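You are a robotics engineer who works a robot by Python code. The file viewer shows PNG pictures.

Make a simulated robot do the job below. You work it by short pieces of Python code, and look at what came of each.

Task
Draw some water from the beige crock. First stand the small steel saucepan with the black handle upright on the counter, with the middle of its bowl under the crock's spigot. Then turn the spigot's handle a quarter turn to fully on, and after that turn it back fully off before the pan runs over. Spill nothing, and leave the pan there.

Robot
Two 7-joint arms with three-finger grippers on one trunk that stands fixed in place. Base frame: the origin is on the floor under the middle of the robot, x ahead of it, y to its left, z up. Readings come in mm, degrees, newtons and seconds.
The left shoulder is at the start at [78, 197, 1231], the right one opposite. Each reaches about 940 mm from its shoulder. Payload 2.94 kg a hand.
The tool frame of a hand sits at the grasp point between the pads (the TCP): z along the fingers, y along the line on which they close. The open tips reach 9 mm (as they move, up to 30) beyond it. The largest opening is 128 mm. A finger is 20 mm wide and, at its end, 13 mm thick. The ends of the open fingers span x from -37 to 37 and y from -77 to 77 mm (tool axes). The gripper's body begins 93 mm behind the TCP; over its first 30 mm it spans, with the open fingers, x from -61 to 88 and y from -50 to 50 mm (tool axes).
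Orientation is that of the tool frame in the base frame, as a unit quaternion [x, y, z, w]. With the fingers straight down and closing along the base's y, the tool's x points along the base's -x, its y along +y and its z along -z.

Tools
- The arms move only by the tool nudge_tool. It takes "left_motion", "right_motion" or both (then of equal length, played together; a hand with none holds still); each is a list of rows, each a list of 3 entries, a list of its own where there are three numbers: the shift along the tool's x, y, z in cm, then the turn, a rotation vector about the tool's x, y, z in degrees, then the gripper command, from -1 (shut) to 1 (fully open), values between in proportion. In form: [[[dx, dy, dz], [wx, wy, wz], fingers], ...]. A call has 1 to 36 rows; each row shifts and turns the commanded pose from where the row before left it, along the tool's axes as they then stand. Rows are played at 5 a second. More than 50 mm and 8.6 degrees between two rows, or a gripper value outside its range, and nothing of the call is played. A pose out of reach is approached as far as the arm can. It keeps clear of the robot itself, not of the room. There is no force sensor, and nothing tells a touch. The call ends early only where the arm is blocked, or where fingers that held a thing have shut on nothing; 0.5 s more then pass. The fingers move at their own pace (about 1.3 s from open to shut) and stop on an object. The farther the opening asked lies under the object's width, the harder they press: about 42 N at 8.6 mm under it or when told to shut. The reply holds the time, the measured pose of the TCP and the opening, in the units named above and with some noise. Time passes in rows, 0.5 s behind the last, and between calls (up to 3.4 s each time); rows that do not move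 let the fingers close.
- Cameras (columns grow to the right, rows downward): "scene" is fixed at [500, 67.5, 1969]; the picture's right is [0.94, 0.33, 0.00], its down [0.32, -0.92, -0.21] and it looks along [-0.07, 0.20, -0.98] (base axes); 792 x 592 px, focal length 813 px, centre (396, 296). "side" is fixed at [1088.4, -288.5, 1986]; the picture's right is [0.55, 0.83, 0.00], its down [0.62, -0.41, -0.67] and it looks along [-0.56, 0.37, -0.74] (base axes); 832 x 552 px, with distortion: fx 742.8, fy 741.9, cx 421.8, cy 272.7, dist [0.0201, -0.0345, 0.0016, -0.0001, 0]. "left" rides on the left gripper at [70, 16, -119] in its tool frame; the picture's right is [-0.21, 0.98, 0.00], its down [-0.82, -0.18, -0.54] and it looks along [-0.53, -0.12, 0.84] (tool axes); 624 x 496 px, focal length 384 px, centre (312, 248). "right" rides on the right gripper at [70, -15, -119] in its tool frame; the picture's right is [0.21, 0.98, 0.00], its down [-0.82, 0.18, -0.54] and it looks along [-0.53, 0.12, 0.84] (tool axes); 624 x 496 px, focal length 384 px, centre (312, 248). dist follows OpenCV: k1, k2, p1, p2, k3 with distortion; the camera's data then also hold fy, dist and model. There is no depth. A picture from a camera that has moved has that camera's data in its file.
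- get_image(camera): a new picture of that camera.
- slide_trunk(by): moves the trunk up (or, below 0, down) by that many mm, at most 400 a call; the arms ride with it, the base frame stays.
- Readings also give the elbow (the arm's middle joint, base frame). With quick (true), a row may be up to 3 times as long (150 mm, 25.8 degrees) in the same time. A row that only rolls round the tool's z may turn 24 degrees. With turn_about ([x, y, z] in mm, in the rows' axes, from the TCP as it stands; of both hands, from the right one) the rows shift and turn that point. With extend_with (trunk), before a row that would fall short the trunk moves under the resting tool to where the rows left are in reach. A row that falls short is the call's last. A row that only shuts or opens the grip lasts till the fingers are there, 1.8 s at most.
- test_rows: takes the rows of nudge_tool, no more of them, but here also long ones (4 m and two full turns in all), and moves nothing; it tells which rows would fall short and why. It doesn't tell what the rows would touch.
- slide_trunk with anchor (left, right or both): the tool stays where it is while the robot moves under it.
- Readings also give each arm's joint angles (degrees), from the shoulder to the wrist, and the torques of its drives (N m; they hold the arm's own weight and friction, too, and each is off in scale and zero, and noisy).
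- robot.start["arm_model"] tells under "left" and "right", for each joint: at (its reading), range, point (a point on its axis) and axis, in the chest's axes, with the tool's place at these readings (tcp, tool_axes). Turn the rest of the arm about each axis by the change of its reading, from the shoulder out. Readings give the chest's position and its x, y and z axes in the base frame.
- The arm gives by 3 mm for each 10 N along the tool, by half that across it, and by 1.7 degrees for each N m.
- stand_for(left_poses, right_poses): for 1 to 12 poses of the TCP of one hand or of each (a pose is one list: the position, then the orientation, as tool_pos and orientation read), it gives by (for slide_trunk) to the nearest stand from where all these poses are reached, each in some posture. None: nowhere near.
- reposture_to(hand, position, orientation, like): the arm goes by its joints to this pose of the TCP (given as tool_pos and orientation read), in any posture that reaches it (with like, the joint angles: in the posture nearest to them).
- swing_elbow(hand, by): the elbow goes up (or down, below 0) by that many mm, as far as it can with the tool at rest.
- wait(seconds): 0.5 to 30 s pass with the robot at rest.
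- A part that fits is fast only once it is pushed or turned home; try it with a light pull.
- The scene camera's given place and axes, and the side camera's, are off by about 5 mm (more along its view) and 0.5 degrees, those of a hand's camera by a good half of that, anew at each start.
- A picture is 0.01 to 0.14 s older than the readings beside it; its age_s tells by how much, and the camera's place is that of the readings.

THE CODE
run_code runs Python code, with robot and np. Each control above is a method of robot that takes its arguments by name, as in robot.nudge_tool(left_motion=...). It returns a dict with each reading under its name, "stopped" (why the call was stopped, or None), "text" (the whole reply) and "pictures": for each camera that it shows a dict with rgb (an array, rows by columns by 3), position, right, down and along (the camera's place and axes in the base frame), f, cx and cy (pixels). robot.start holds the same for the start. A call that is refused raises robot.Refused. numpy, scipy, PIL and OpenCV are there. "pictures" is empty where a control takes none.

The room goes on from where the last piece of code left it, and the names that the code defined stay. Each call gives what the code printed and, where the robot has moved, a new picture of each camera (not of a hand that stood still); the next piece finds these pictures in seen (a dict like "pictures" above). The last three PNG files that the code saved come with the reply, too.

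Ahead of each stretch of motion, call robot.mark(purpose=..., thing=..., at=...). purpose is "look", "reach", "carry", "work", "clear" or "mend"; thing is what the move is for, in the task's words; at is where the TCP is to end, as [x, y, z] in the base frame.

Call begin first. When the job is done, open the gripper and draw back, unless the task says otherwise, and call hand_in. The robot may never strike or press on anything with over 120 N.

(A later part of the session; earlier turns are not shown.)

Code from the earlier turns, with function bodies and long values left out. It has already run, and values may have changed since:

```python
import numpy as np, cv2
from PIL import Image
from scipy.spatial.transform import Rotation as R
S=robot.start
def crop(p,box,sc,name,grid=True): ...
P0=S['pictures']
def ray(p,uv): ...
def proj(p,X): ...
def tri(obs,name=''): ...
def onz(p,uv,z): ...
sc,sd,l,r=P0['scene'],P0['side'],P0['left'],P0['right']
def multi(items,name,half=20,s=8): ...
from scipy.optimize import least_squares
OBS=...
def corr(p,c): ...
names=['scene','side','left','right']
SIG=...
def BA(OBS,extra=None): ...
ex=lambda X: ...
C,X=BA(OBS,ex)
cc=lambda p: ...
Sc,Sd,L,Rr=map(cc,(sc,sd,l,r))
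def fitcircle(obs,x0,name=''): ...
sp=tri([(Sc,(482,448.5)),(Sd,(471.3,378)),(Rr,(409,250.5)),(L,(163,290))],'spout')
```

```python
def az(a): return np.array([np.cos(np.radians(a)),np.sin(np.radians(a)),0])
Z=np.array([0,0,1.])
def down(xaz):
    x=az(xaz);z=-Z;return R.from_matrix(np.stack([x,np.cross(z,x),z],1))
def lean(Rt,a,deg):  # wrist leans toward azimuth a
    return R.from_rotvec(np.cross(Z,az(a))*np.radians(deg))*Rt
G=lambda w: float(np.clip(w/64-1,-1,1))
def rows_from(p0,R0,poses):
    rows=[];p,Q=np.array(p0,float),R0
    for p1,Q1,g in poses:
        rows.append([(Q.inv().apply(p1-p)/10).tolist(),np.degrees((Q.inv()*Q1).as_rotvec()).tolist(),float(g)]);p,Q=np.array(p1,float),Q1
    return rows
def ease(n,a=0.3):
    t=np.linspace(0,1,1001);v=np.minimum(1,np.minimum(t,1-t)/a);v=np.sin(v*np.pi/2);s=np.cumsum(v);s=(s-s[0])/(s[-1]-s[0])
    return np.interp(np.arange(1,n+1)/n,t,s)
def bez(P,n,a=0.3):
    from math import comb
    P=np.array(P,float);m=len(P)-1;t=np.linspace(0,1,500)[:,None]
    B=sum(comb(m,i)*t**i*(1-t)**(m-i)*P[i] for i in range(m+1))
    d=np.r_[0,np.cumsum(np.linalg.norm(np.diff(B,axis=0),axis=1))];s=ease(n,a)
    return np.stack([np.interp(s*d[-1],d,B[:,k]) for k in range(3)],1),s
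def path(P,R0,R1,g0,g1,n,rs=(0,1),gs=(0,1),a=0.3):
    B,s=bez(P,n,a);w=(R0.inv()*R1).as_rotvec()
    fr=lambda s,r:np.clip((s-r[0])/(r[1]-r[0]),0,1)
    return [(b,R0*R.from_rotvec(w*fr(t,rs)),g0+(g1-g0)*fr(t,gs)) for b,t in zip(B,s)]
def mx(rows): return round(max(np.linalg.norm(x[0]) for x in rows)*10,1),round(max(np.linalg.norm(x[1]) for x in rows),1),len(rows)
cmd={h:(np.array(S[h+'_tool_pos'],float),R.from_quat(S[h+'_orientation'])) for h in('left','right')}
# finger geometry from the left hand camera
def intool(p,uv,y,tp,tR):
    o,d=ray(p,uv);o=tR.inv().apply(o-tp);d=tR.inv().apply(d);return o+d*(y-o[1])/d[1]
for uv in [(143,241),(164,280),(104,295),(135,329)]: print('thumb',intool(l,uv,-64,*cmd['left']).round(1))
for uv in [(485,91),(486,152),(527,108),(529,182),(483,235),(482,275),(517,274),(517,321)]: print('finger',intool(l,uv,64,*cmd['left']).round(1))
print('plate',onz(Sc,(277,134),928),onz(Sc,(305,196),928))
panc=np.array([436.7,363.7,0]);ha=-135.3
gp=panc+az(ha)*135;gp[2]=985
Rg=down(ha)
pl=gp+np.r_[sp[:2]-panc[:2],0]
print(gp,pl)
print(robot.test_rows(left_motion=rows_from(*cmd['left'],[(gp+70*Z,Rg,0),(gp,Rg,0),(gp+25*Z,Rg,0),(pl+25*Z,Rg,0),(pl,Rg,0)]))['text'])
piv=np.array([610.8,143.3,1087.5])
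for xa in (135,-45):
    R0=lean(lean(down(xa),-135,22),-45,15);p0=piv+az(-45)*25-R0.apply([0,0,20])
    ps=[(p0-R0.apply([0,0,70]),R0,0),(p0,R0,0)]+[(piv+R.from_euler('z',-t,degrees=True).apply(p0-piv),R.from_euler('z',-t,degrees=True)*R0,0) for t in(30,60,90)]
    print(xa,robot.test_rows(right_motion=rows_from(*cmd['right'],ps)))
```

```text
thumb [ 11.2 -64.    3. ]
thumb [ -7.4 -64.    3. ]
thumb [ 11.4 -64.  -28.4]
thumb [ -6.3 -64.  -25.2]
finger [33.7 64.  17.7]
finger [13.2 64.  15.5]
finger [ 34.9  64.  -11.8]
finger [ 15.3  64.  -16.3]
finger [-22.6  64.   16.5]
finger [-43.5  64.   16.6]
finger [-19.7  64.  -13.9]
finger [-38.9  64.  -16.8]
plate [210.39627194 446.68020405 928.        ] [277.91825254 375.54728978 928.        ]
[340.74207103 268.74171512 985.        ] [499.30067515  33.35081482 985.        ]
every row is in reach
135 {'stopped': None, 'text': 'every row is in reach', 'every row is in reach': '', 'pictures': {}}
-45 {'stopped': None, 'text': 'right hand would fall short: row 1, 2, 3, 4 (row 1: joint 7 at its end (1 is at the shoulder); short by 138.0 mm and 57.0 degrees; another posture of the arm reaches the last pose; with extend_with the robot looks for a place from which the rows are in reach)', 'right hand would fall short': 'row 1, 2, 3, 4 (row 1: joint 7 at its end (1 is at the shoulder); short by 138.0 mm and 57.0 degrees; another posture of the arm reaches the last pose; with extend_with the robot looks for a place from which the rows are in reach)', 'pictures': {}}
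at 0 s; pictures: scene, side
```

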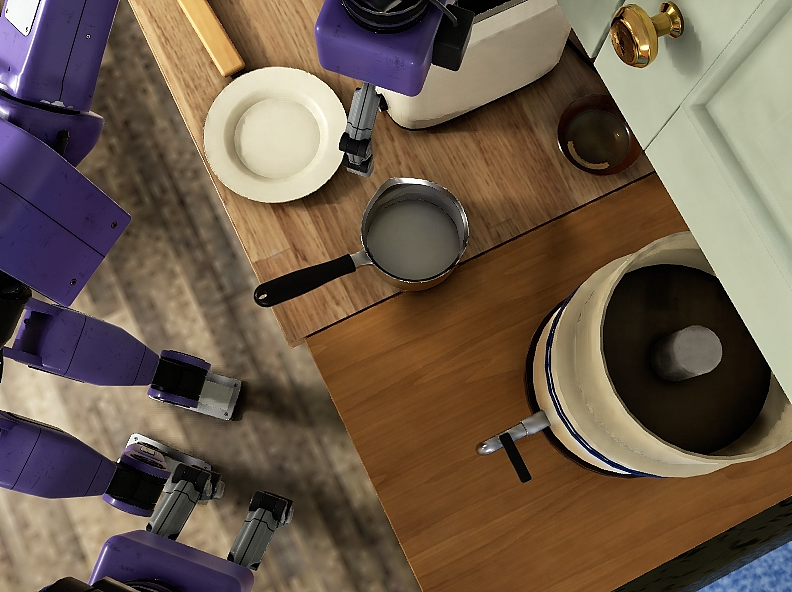

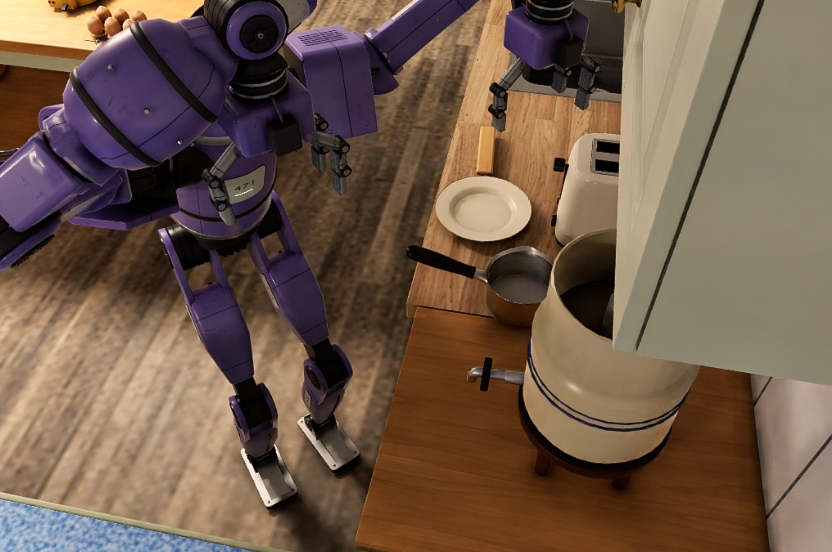

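```python
Rg=lean(down(ha),ha+180,12)
zt=Rg.apply(Z)
t=robot.test_rows(left_motion=rows_from(*cmd['left'],[(gp-70*zt,Rg,0),(gp,Rg,0),(gp+25*Z,Rg,0),(pl+25*Z,Rg,0),(pl,Rg,0),(pl+80*Z,Rg,0)]))['text'];print(t)
HIST=[]
def show(o,h):
    print('t',o['t'],'stopped',o['stopped'],h,o[h+'_tool_pos'],'w',o[h+'_gripper_width'],'j',o[h+'_joint angles'],'tq',o[h+'_joint torques'],'chest',o['chest position'])
    print(' err',(np.array(o[h+'_tool_pos'])-cmd[h][0]).round(1),np.degrees((R.from_quat(o[h+'_orientation'])*cmd[h][1].inv()).as_rotvec()).round(2))
def play(left=None,right=None):
    kw={}
    for h,ps in(('left',left),('right',right)):
        if ps: kw[h+'_motion']=rows_from(*cmd[h],ps);print(h,mx(kw[h+'_motion']))
    o=robot.nudge_tool(**kw)
    for k,p in o['pictures'].items(): p['name']=k
    for h,ps in(('left',left),('right',right)):
        if ps: cmd[h]=(np.array(ps[-1][0],float),ps[-1][1]);show(o,h)
    HIST.append(o);return o
pre=gp-70*zt
ps=path([cmd['left'][0],pre-130*zt,pre],cmd['left'][1],Rg,1,G(64),12)
t2=robot.test_rows(left_motion=rows_from(*cmd['left'],ps))['text'];print(t2)
if t==t2=='every row is in reach':
    robot.mark(purpose='reach',thing='small steel saucepan with the black handle',at=gp.tolist())
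    o1=play(left=ps)
```

```text
every row is in reach
every row is in reach
left (np.float64(30.8), np.float64(4.9), 12)
t 2.8 stopped None left [350.3, 278.6, 1051.7] w 65.2 j [34.6, 114.8, -11.3, 133.3, 118.7, -73.4, 87.6] tq [9.6, 15.3, 9.67, -3.06, 0.4, -0.02, -0.11] chest [43.1, -0.3, 1240.9]
 err [-0.8 -0.4 -1.8] [ 0.06  0.06 -0.04]
at 3 s; pictures: scene, left, side
```

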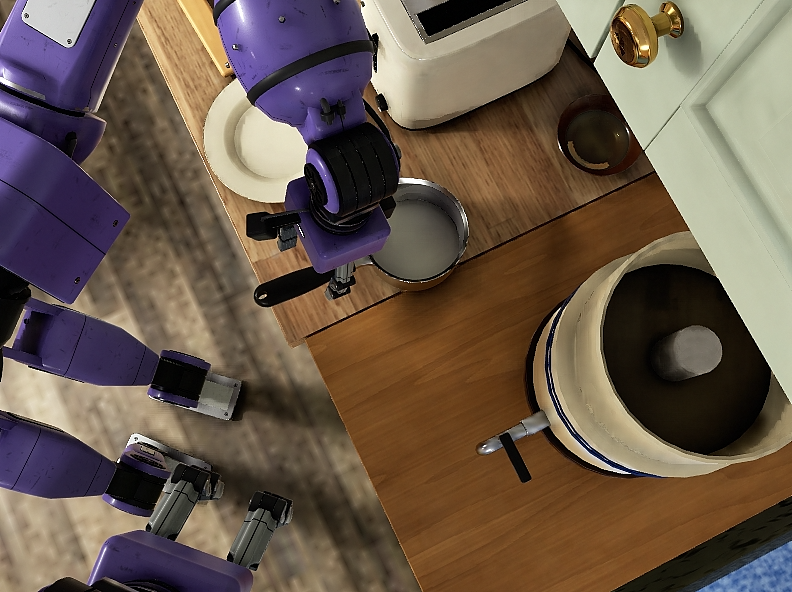

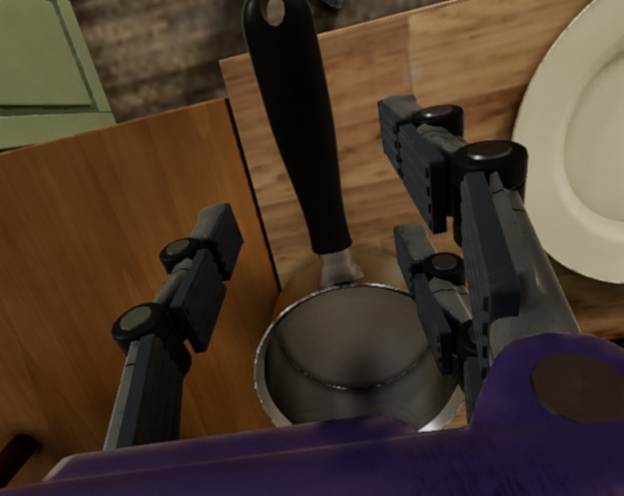

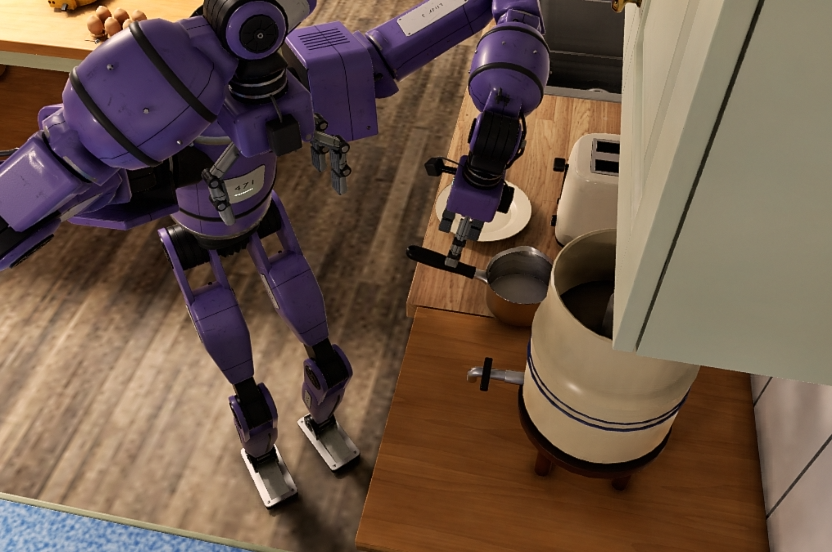

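```python
for k,p in seen.items(): p['name']=k
P1=dict(seen);l1=P1['left']
print(l1['position'],o1['pictures']['left']['position'],cmd['left'][0]+cmd['left'][1].apply([70,16,-119]))
for k in('hole','hroot','c1'): print(k,proj(cc(l1),X[k]).round(1))
multi([(l1,proj(cc(l1),X[k])) for k in('hole','hroot','c1')]+[(l1,(232,220)),(l1,(385,120)),(l1,(400,242)),(P1['side'],(455,250)),(P1['scene'],(340,285))],'a.png',half=26,s=6)
crop(l1,(100,0,560,440),2,'b.png')
crop(P1['side'],(405,100,555,290),5,'c.png')
```

```text
Traceback (most recent call last):
  File "code9", line 4, in <module>
    print(l1['position'],o1['pictures']['left']['position'],cmd['left'][0]+cmd['left'][1].apply([70,16,-119]))
                         ~~~~~~~~~~~~~~^^^^^^^^
KeyError: 'left'
at 3 s; pictures: none, as the robot has not moved
```

```python
print(l1['position'],cmd['left'][0]+cmd['left'][1].apply([70,16,-119]))
for k in('hole','hroot','c1'): print(k,proj(cc(l1),X[k]).round(1))
multi([(l1,proj(cc(l1),X[k])) for k in('hole','hroot','c1')]+[(l1,(232,220)),(l1,(385,120)),(l1,(400,242)),(P1['side'],(455,250)),(P1['scene'],(340,285))],'a.png',half=26,s=6)
crop(l1,(100,0,560,440),2,'b.png')
crop(P1['side'],(405,100,555,290),5,'c.png')
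g=robot.get_image(camera='left');print(g.keys(),g['text'])
for i in range(4):
    g=robot.get_image(camera='left');print(g['pictures']['left']['position'],g['pictures']['left']['along'])
```

```text
[ 306.6  257.2 1182. ] [ 308.75016515  259.59295043 1184.4237149 ]
hole [269.7   4.7]
hroot [328.8 249.7]
c1 [222.8  98.6]
dict_keys(['stopped', 'text', 'taken', 'pictures']) taken
[ 306.6  257.2 1182. ] [ 0.3231  0.1574 -0.9332]
[ 306.6  257.2 1182. ] [ 0.3231  0.1574 -0.9332]
[ 306.6  257.2 1182. ] [ 0.3231  0.1574 -0.9332]
[ 306.6  257.2 1182. ] [ 0.3231  0.1574 -0.9332]
at 3 s; pictures: a.png, b.png, c.png
```

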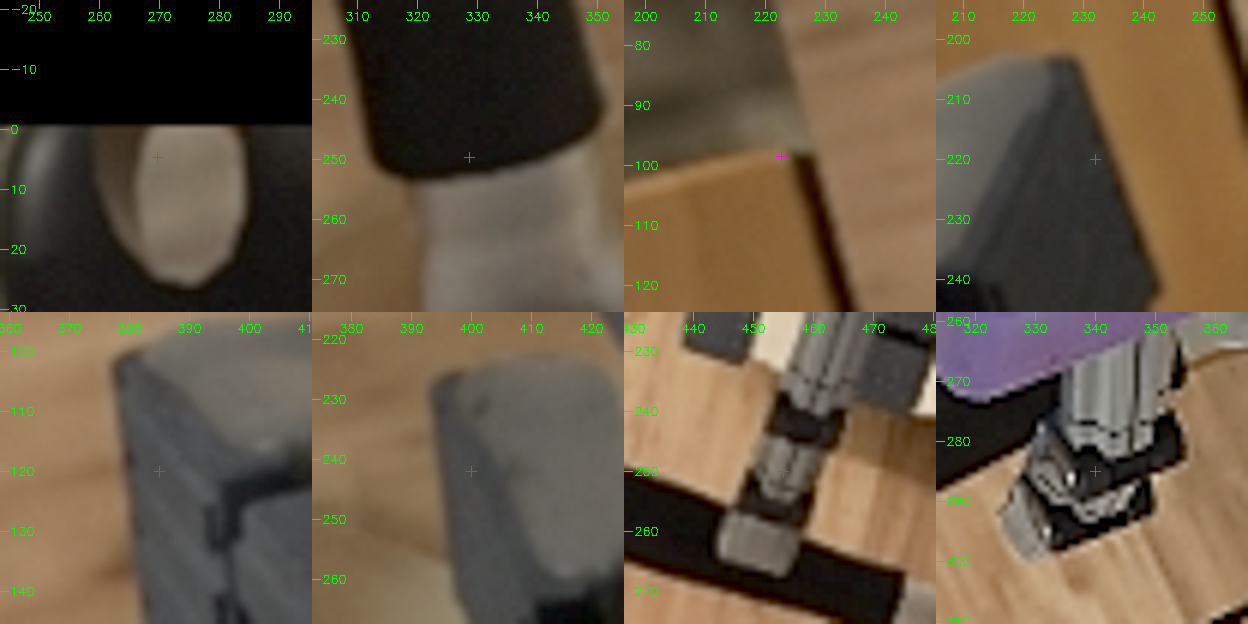

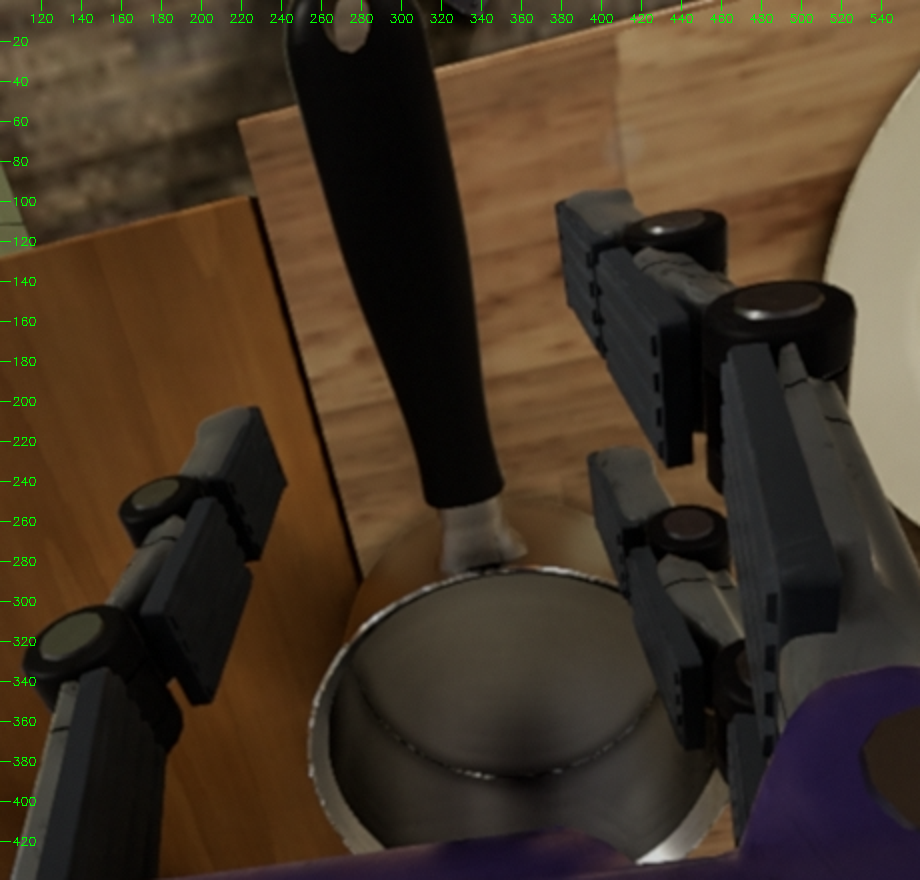

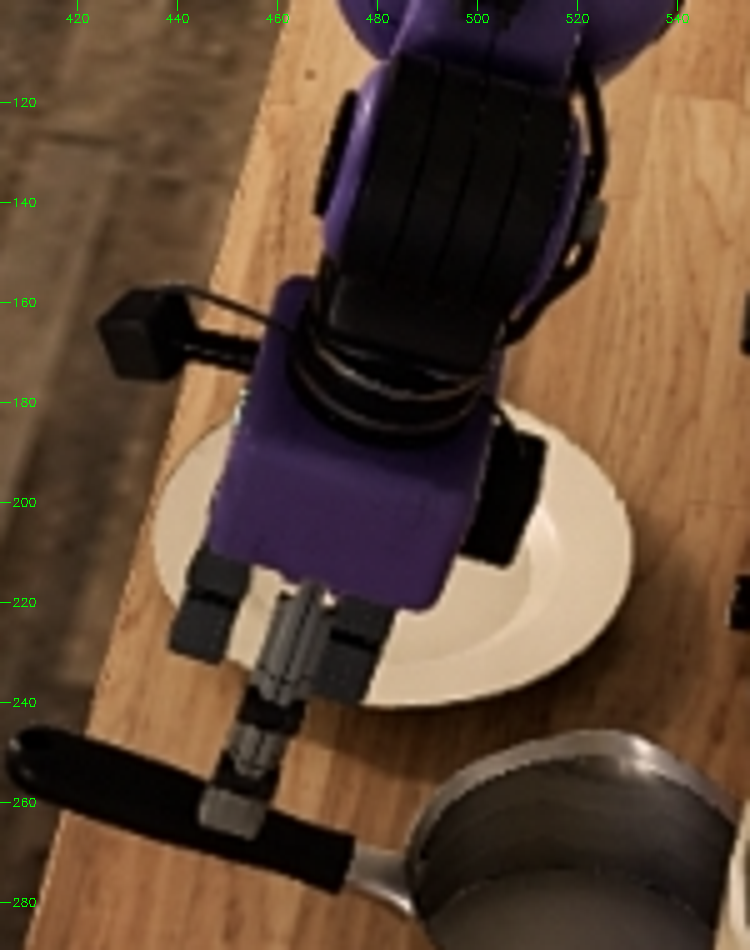

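```python
OBS['hole'].append((l1,(271.5,7)));OBS['hroot'].append((l1,(333.5,251.3)));OBS['c1'].append((l1,(223.5,98.3)))
C,X=BA(OBS,ex);Sc,Sd,L,Rr=map(cc,(sc,sd,l,r))
tp=l1['position']-cmd['left'][1].apply([70,16,-119]);print(tp)
for cam in (l1,cc(l1)):
  for uv in [(229,203),(243,242),(215,242),(229,279)]: print('thumb',intool(cam,uv,-32.3,tp,cmd['left'][1]).round(1))
  for uv in [(377,102),(383,151),(394,125),(393,227),(398,263)]: print('finger',intool(cam,uv,32.3,tp,cmd['left'][1]).round(1))
q=tri([(cc(l1),(236,222.5)),(cc(P1['side']),(451,263.3))],'thumb tip');print(cmd['left'][1].inv().apply(q-tp))
q=tri([(cc(l1),(380,127)),(cc(P1['side']),(443.3,231))],'f1 tip');print(cmd['left'][1].inv().apply(q-tp))
q=tri([(cc(l1),(395.5,245)),(cc(P1['side']),(472,239.3))],'f2 tip');print(cmd['left'][1].inv().apply(q-tp))
for a,b,z in [((312,248),(351,241),966),((290,180),(339,172),974),((269,120),(332,110),985),((252,60),(321,48),995)]:
    A,B=onz(cc(l1),a,z),onz(cc(l1),b,z);print(np.linalg.norm(A-B).round(1),cmd['left'][1].inv().apply((A+B)/2-tp).round(1))
```

```text
scene [ 4.19 -1.55 -4.05  0.02  0.47  0.  ]
side [-2.62 -3.89  6.62  0.02  0.02 -0.03]
left [-0.16 -0.8   0.15  0.23 -0.13  0.23]
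right [-0.2  -1.05 -0.03 -0.02  0.18 -0.41]
ltip [ 643.5  109.4 1092.9] [1.6 1.4 2.8] [[0.2, -0.2], [-0.3, -0.2], [-0.6, 0.3], [0.2, -0.5]]
lroot [ 605.3  147.6 1092.8] [1.4 1.3 2.8] [[-0.0, -0.0], [-0.1, 0.0], [0.1, -0.7], [0.2, 0.8]]
c1 [341.8 195.4 909.9] [1.3 1.3 3.5] [[-0.1, 0.2], [0.4, 0.3], [-0.3, 0.8], [-0.9, -1.3], [0.6, 0.7]]
c2 [ 663.2 -125.3  909.4] [2.1 2.2 3.5] [[-0.1, -0.2], [-0.0, 0.4]]
hole [ 288.7  218.2 1009.9] [1.4 1.3 3.2] [[0.2, -0.4], [-0.8, 0.2], [-0.1, 0.7], [0.5, -0.9]]
hroot [373.4 301.7 971.9] [1.3 1.3 3.2] [[-0.3, 0.1], [0.5, 0.1], [0.8, -1.6], [1.0, 1.4], [-1.8, -0.4]]
collar [ 628.8  163.7 1061.9] [1.5 1.4 3. ] [[-0.0, 0.3], [0.3, -0.2], [-0.1, -0.3]]
cost 45.911113848791814
[ 348.93675231  276.58584343 1051.04661716]
thumb [  9.3 -32.3  24.2]
thumb [ -9.7 -32.3  23.5]
thumb [  8.2 -32.3  -4.7]
thumb [ -7.4 -32.3  -6. ]
finger [35.7 32.3 24.3]
finger [17.4 32.3 24.3]
finger [36.7 32.3 -9.8]
finger [-15.3  32.3  21.9]
finger [-32.5  32.3  19.6]
thumb [ 10.8 -32.3  24.6]
thumb [ -7.9 -32.3  23.8]
thumb [  9.7 -32.3  -4.3]
thumb [ -5.7 -32.3  -5.7]
finger [36.8 32.3 25.1]
finger [18.2 32.3 26. ]
finger [37.6 32.3 -8.8]
finger [-15.5  32.3  25. ]
finger [-33.6  32.3  23.4]
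thumb tip [ 369.4  249.2 1022.1] [[0.8, 1.3], [-0.3, 0.1]]
[ -1.39978218 -33.90915567  29.28184304]
f1 tip [ 303.7  277.5 1032.5] [[1.1, 2.5], [-0.5, 0.1]]
[26.90137027 32.48055365 24.71971828]
f2 tip [ 340.6  315.3 1020. ] [[2.4, 3.0], [-0.8, 0.4]]
[-27.26774254  33.36542759  25.95556964]
23.7 [-50.2   0.9  76.3]
26.9 [-6.1  0.2 77.5]
31.1 [27.6  0.6 73.4]
30.8 [55.2  1.1 69. ]
at 3 s; pictures: none, as the robot has not moved
```

```python
p0,Q=cmd['left']
g1=p0+Q.apply([0,0.5,66])
robot.mark(purpose='reach',thing='small steel saucepan with the black handle',at=g1.tolist())
ps=path([p0,g1],Q,Q,G(64),G(52),5)+[(g1,Q,-1)]
o2=play(left=ps)
```

```text
left (np.float64(16.9), np.float64(0.0), 6)
t 5.3 stopped None left [337.9, 268.3, 987.9] w 28.5 j [32.1, 102.1, -14.0, 136.5, 104.3, -75.9, 95.0] tq [8.62, 15.1, 9.52, -0.73, 0.55, -0.12, 0.03] chest [43.4, -0.1, 1240.9]
 err [-3.1 -1.4 -1. ] [ 0.    0.15 -0.3 ]
at 5 s; pictures: scene, left, side
```

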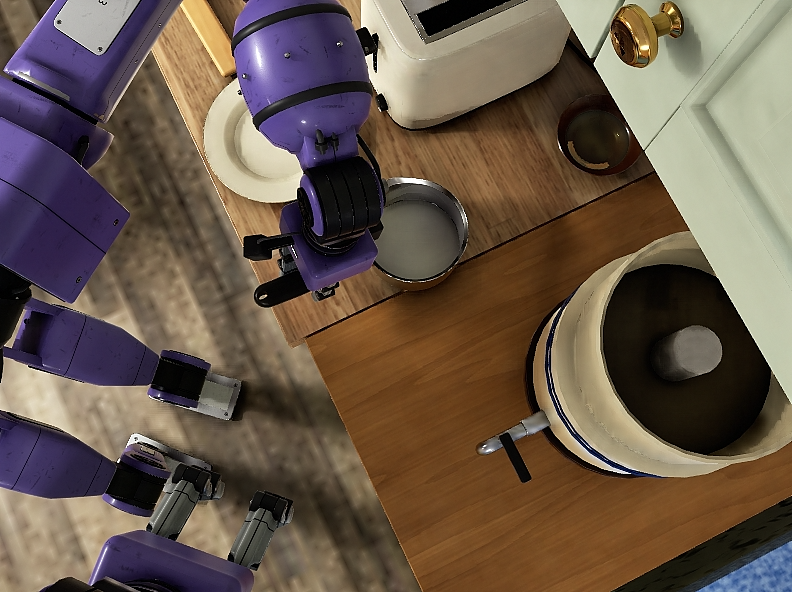

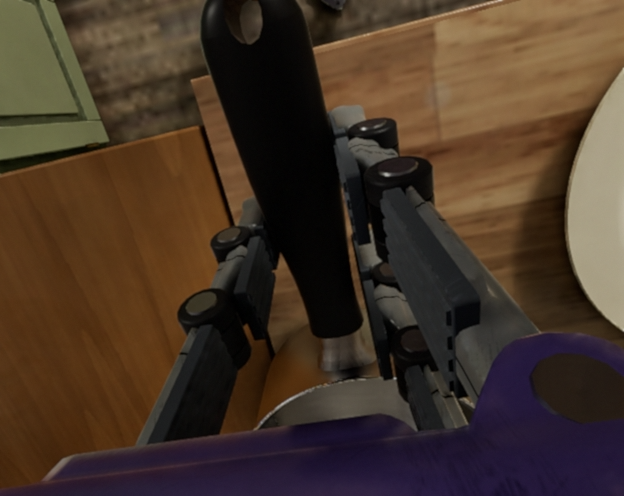

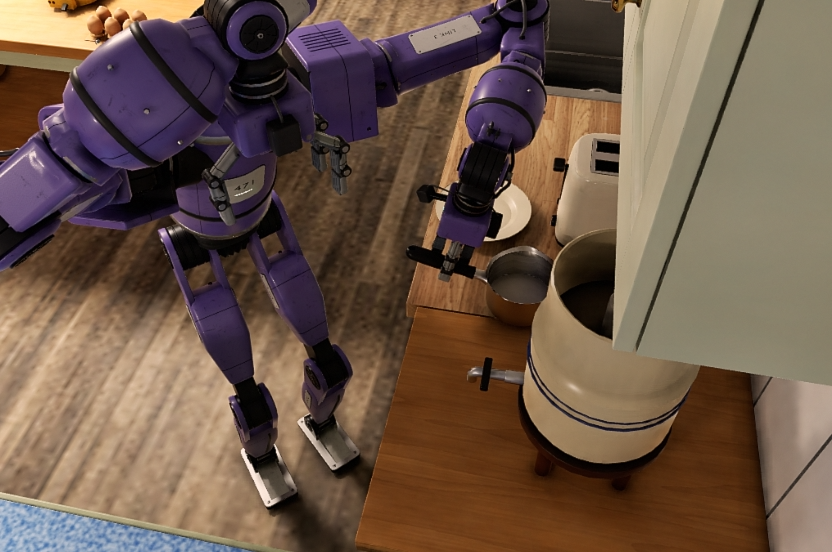

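```python
for k,p in seen.items(): p['name']=k
P2=dict(seen)
rim=fitcircle([(Sc,[(360.3,232),(366,254),(380,270),(410,282),(440,274),(459,258),(468,232),(462,207),(445,188)]),(L,[(250.5,120),(258,143),(280,167),(312,175.5),(345,165),(364,138),(369,113),(262,78),(290,56.5)]),(Sd,[(486,273),(490,285),(505,298.5),(525,303),(492,259),(548,259)])],[425,350,980,65],'pan rim')
sp=tri([(Sc,(482,448.5)),(Sd,(471.3,378)),(Rr,(409,250.5)),(L,(163,290))],'spout')
D=np.r_[sp[:2]-rim[:2],0];pl=g1+D;u=D/np.linalg.norm(D)
robot.mark(purpose='carry',thing='small steel saucepan with the black handle',at=pl.tolist())
o3=play(left=path([g1,g1+26*Z,g1+26*Z+30*u],Q,Q,-1,-1,5))
```

```text
pan rim [435.4 363.6 983.   67.6] rms 1.43
spout [ 593.5  128.9 1039.3] [[-0.4, -0.6], [0.0, 0.2], [-0.3, 0.5], [-0.0, -0.2]]
left (np.float64(11.5), np.float64(0.0), 5)
t 6.9 stopped None left [358.0, 242.8, 1014.7] w 28.4 j [45.8, 92.6, -17.5, 135.2, 104.6, -87.4, 102.0] tq [12.16, 15.1, 11.26, -0.46, 0.11, -0.03, -0.03] chest [43.4, 0.3, 1240.9]
 err [ 0.3 -2.  -0.2] [-0.08  0.14  0.12]
at 7 s; pictures: scene, left, side
```

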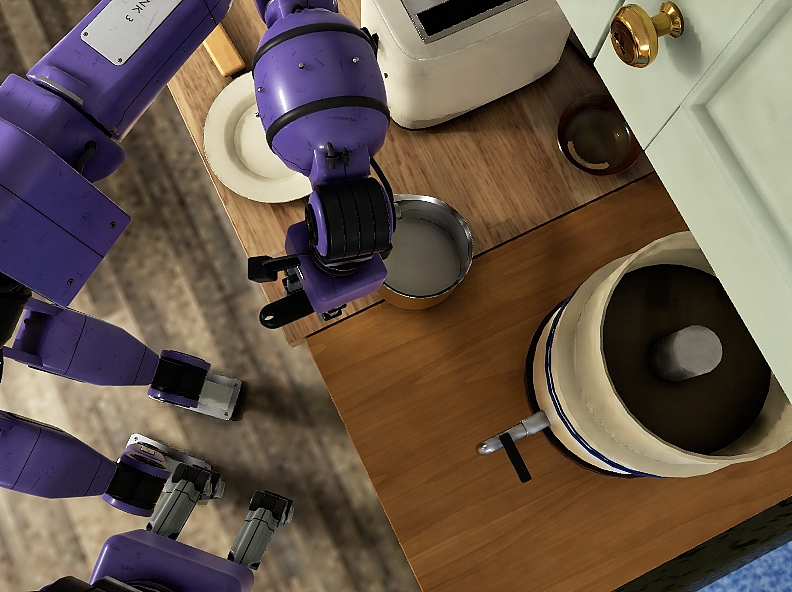

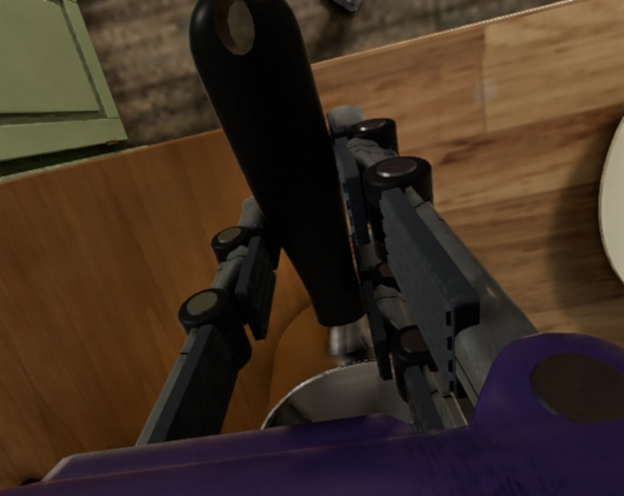

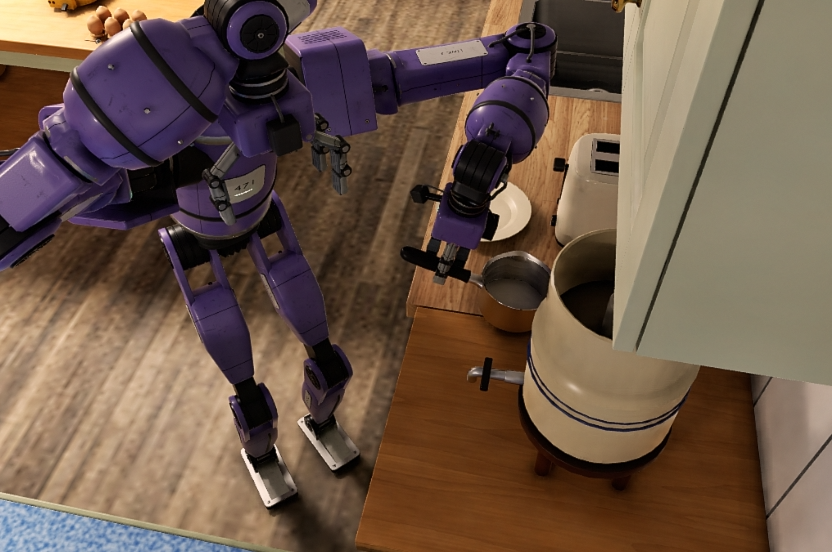

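```python
for k,p in seen.items(): p['name']=k
P3=dict(seen)
crop(P3['scene'],(245,180,495,340),4,'a.png')
crop(P3['side'],(390,225,570,345),6,'b.png')
a=np.hstack([P2['left']['rgb'][:450,170:450],P3['left']['rgb'][:450,170:450]]).astype(float)
Image.fromarray((255*(a/255)**.6).astype(np.uint8)).resize((1120,900),Image.BICUBIC).save('c.png')
```

```text
at 7 s; pictures: a.png, b.png, c.png
```

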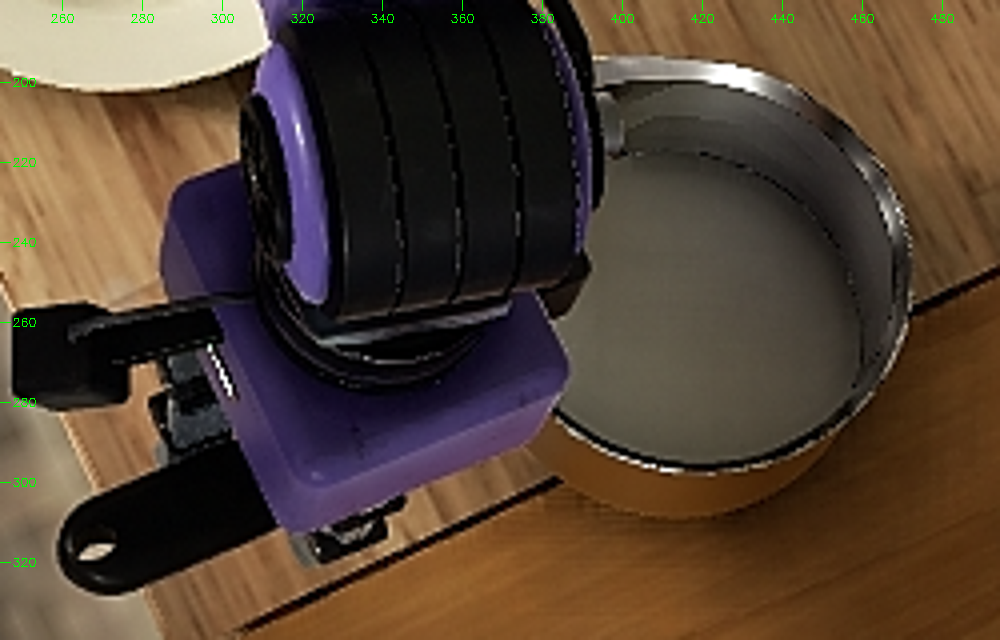

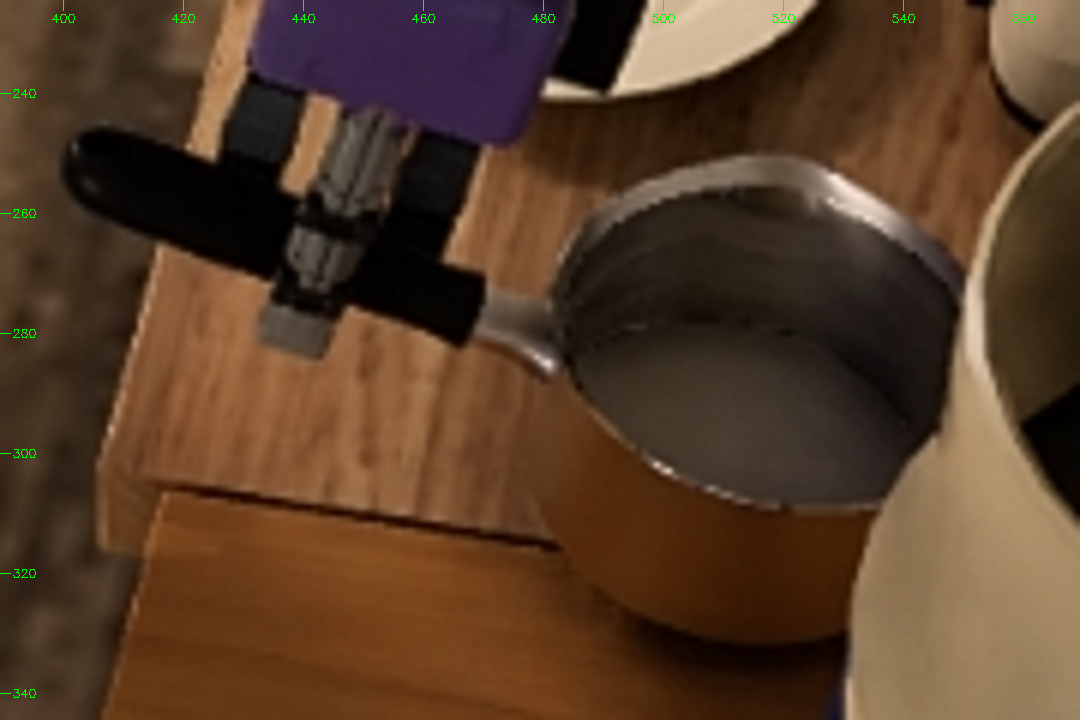

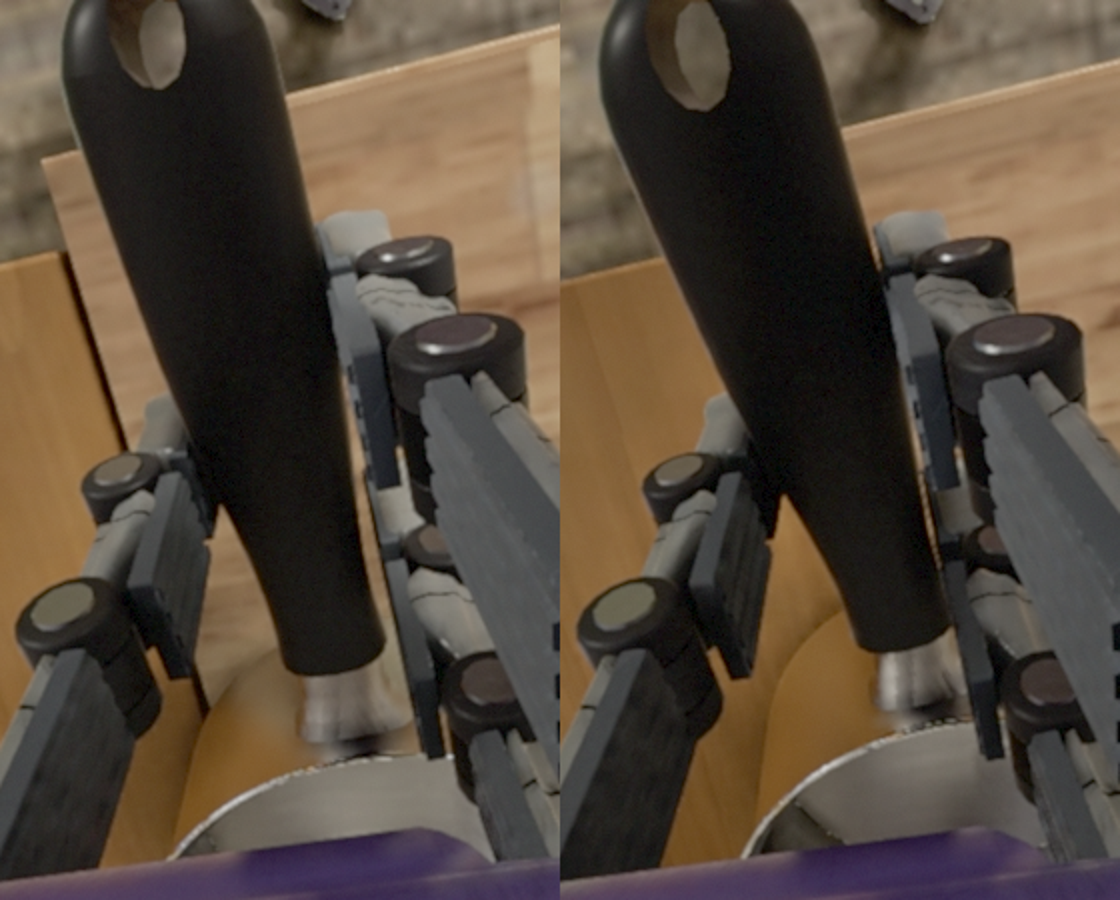

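```python
pb=fitcircle([(Sc,[(367,238),(375,216),(395,201),(415,199),(440,207),(455,225),(459,243)]),(L,[(263,112),(272,135),(300,153),(326,151),(352,128),(357,105)]),(Sd,[(492,283),(505,275),(520,273.5),(540,280)])],[425,350,915,60],'pan floor')
ZC=910.
pan0=np.r_[rim[:2],ZC];Rp0=R.from_euler('z',ha+180,degrees=True)
loc=lambda x:Rp0.inv().apply(x-pan0)
PM={'hole':loc(X['hole']),'hroot':loc(X['hroot'])};print(PM)
def panfit(pts,rims,floors,x0):
    def f(x):
        Q=R.from_euler('ZYX',x[3:],degrees=True);res=[]
        for k,p,uv in pts: res+=list((proj(p,x[:3]+Q.apply(PM[k]))-uv)*(0.3 if p['name'] in('left','right') else 1.5))
        for ob,h,rad in((rims,rim[2]-ZC,rim[3]),(floors,pb[2]-ZC,pb[3])):
            for p,uvs in ob:
                for uv in uvs:
                    o,d=ray(p,uv);o=Q.inv().apply(o-x[:3]);d=Q.inv().apply(d);q=o+d*(h-o[2])/d[2];res.append((np.hypot(*q[:2])-rad)*.7)
        return res
    s=least_squares(f,x0);x=s.x;Q=R.from_euler('ZYX',x[3:],degrees=True)
    low=min((x[:3]+Q.apply(62*az(a)))[2] for a in range(0,360,10))
    print('pan base',x[:3].round(1),'yaw pitch roll',x[3:].round(1),'lowest',low.round(1),'rms',np.sqrt(np.mean(s.fun**2)).round(2));return x
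l3=cc(P3['left'])
x3=panfit([('hole',Sc,(267.5,315.5)),('hole',Sd,(406.5,248)),('hole',l3,(234,25)),('hroot',Sd,(469.3,275.5)),('hroot',l3,(343,324.5))],
 [(Sc,[(383,283),(400,293.5),(420,297.5),(445,292),(462,278),(472.3,252),(467,225),(452,207)]),(Sd,[(481.5,276),(486,290),(500,303),(522,309.3),(487,262),(547,267)])],
 [(Sc,[(410,217.3),(430,220.5),(448,233),(458,253),(459.5,265)]),(Sd,[(488,282),(505,278),(525,282),(540,293)])],[450,340,920,45,5,0])
```

```text
pan floor [435.  364.1 916.2  63.1] rms 1.15
{'hole': array([-2.06466020e+02, -1.61014508e-01,  9.98727364e+01]), 'hroot': array([-87.55534344,  -0.34863841,  61.92649438])}
pan base [443.5 336.8 921.5] yaw pitch roll [47.9  6.1 -0.5] lowest 914.9 rms 0.73
at 7 s; pictures: none, as the robot has not moved
```

```python
def tool_for_pan(xp,target,yaw):
    p,Q=cmd['left'];Qp=R.from_euler('ZYX',xp[3:],degrees=True);dR=R.from_euler('z',yaw,degrees=True)*Qp.inv()
    return target+dR.apply(p-xp[:3]),dR*Q
tgt=np.r_[sp[:2],ZC]
pl,Ql=tool_for_pan(x3,tgt,x3[3]);print(pl)
p,Q=cmd['left']
ps=path([p,p+0.25*(pl-p)+14*Z,pl-40*u+28*Z,pl+12*Z],Q,Ql,-1,-1,13,rs=(0,0.25))
t=robot.test_rows(left_motion=rows_from(*cmd['left'],ps))['text'];print(t)
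if t=='every row is in reach':
    robot.mark(purpose='carry',thing='small steel saucepan with the black handle',at=pl.tolist())
    o4=play(left=ps)
```

```text
[502.10019787  29.63244839 989.62872998]
every row is in reach
left (np.float64(25.6), np.float64(2.2), 13)
t 9.7 stopped None left [503.7, 27.4, 1002.1] w 28.4 j [90.5, 50.3, -54.3, 109.1, 87.6, -99.1, 121.3] tq [23.95, 7.99, 13.37, 2.07, -0.1, 0.01, -0.01] chest [44.2, -0.1, 1239.5]
 err [ 1.6 -2.2  0.5] [-0.26  0.04  0.  ]
at 10 s; pictures: scene, left, side
```

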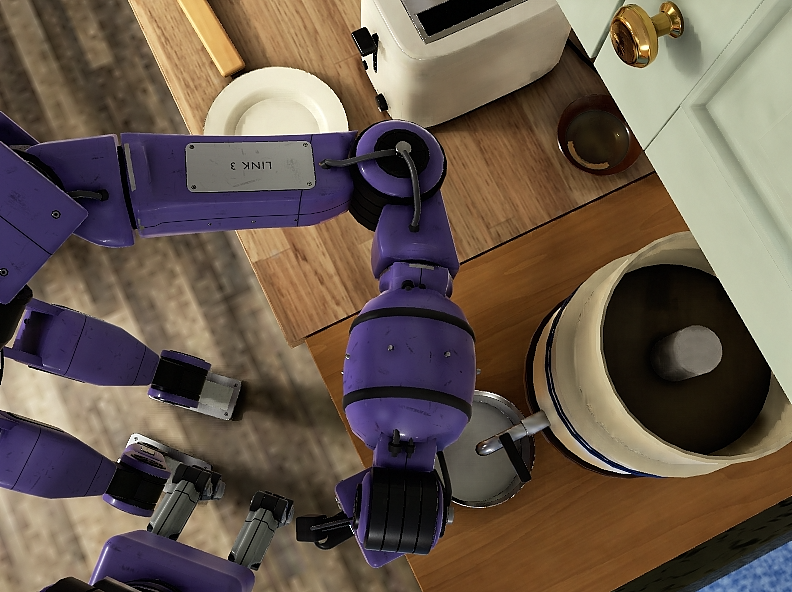

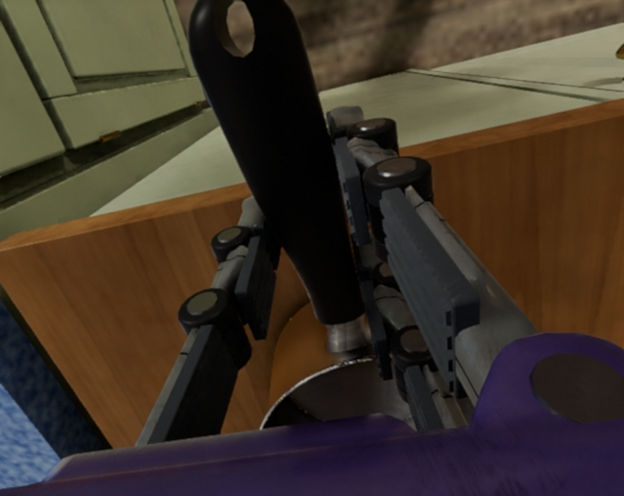

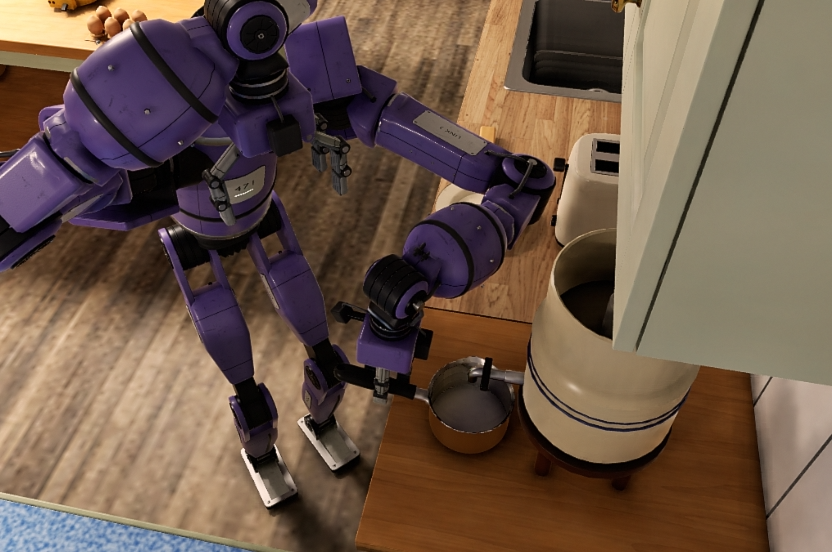

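```python
for k,p in seen.items(): p['name']=k
P4=dict(seen)
def snap(c):
    p=robot.get_image(camera=c)['pictures'][c];p['name']=c;return p
P4['right']=snap('right')
crop(P4['scene'],(420,375,560,520),6,'a.png')
crop(P4['side'],(325,335,535,465),5,'b.png')
crop(P4['right'],(260,60,520,330),4,'c.png')
```

```text
at 10 s; pictures: a.png, b.png, c.png
```

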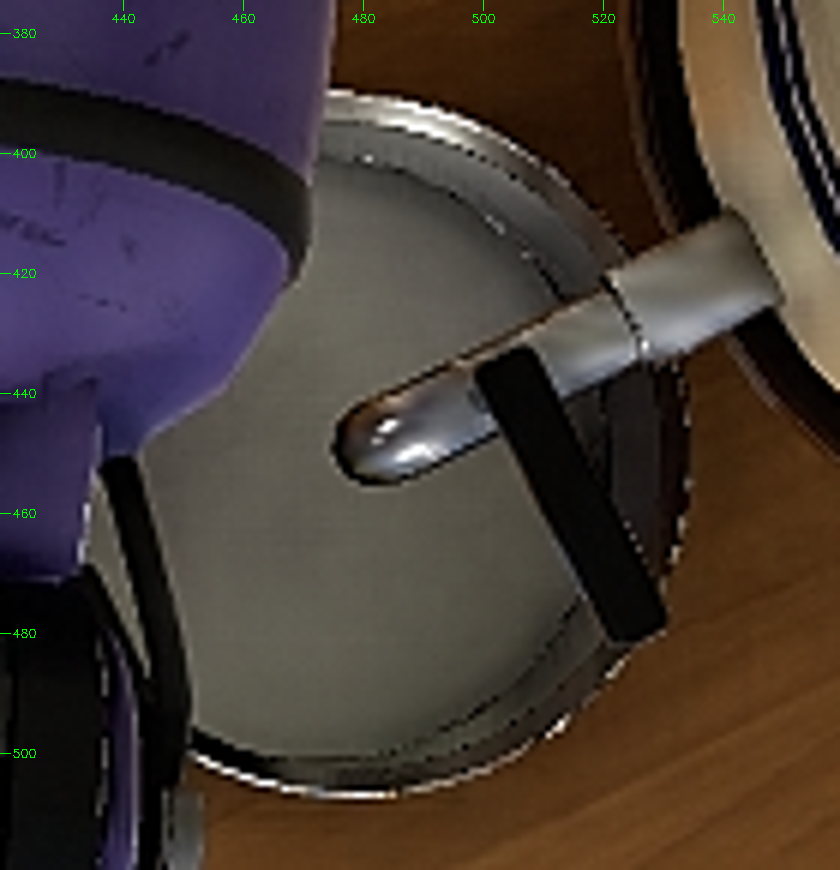

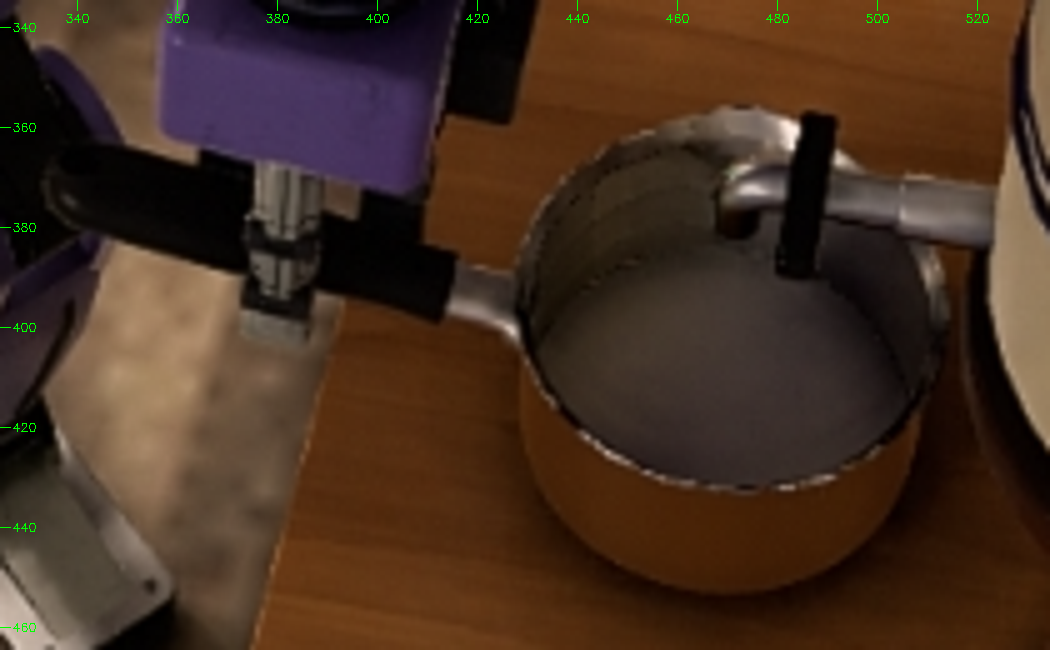

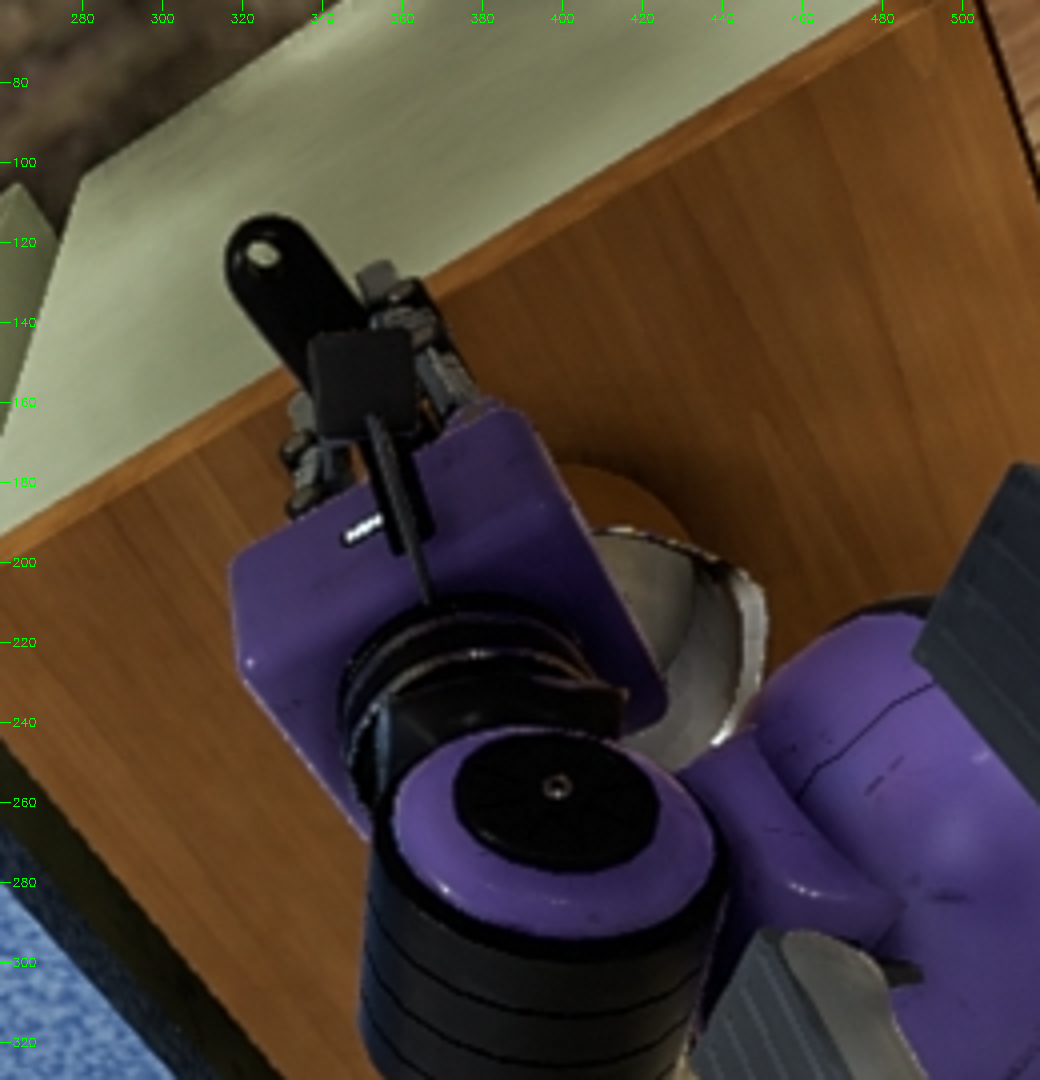

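```python
l4=cc(P4['left']);r4=cc(P4['right'])
x4=panfit([('hole',r4,(325,123.5)),('hole',Sd,(341,366)),('hole',l4,(234,27)),('hroot',Sd,(415,391.5)),('hroot',l4,(343,322.5))],
 [(Sc,[(480,507.3),(460,505),(500,503),(520,489),(532,467),(534.5,447),(520,411),(505,398)]),(Sd,[(427.7,394),(433,413),(450,428.5),(475,432.8),(500,425),(514,398),(434,375)])],
 [(Sc,[(480,401),(500,410),(512,423),(521,450),(510,481),(490,497.5)]),(Sd,[(436,399),(450,387),(495,394),(505,410)])],[593,129,920,48,0,0])
# exact spout: draw a vertical tube model for checking
for p,nm,box in((Sc,'a.png',(465,425,525,475)),(Sd,'b.png',(455,350,515,400)),(L,'c.png',(140,280,200,330))):
    s=14;a=np.array(Image.fromarray(p['rgb']).crop(box).resize((60*s,50*s),Image.BICUBIC)).astype(float);a=(255*(a/255)**.7).astype(np.uint8)
    pv=X['lroot']+az(-45)*5
    for c,rad,zs,col in((sp,6.3,(1037,1048),(0,255,0)),(pv,5,(1068,1084),(255,0,255))):
        for z in zs:
            q=proj(p,[np.r_[c[:2],z]+rad*az(t) for t in range(0,360,15)]);cv2.polylines(a,[((q-box[:2]+.5)*s).astype(np.int32)],True,col,1)
    Image.fromarray(a).save(nm)
```

```text
pan base [592.5 129.1 921.2] yaw pitch roll [48.1  1.6  0.7] lowest 919.3 rms 0.79
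at 10 s; pictures: a.png, b.png, c.png
```

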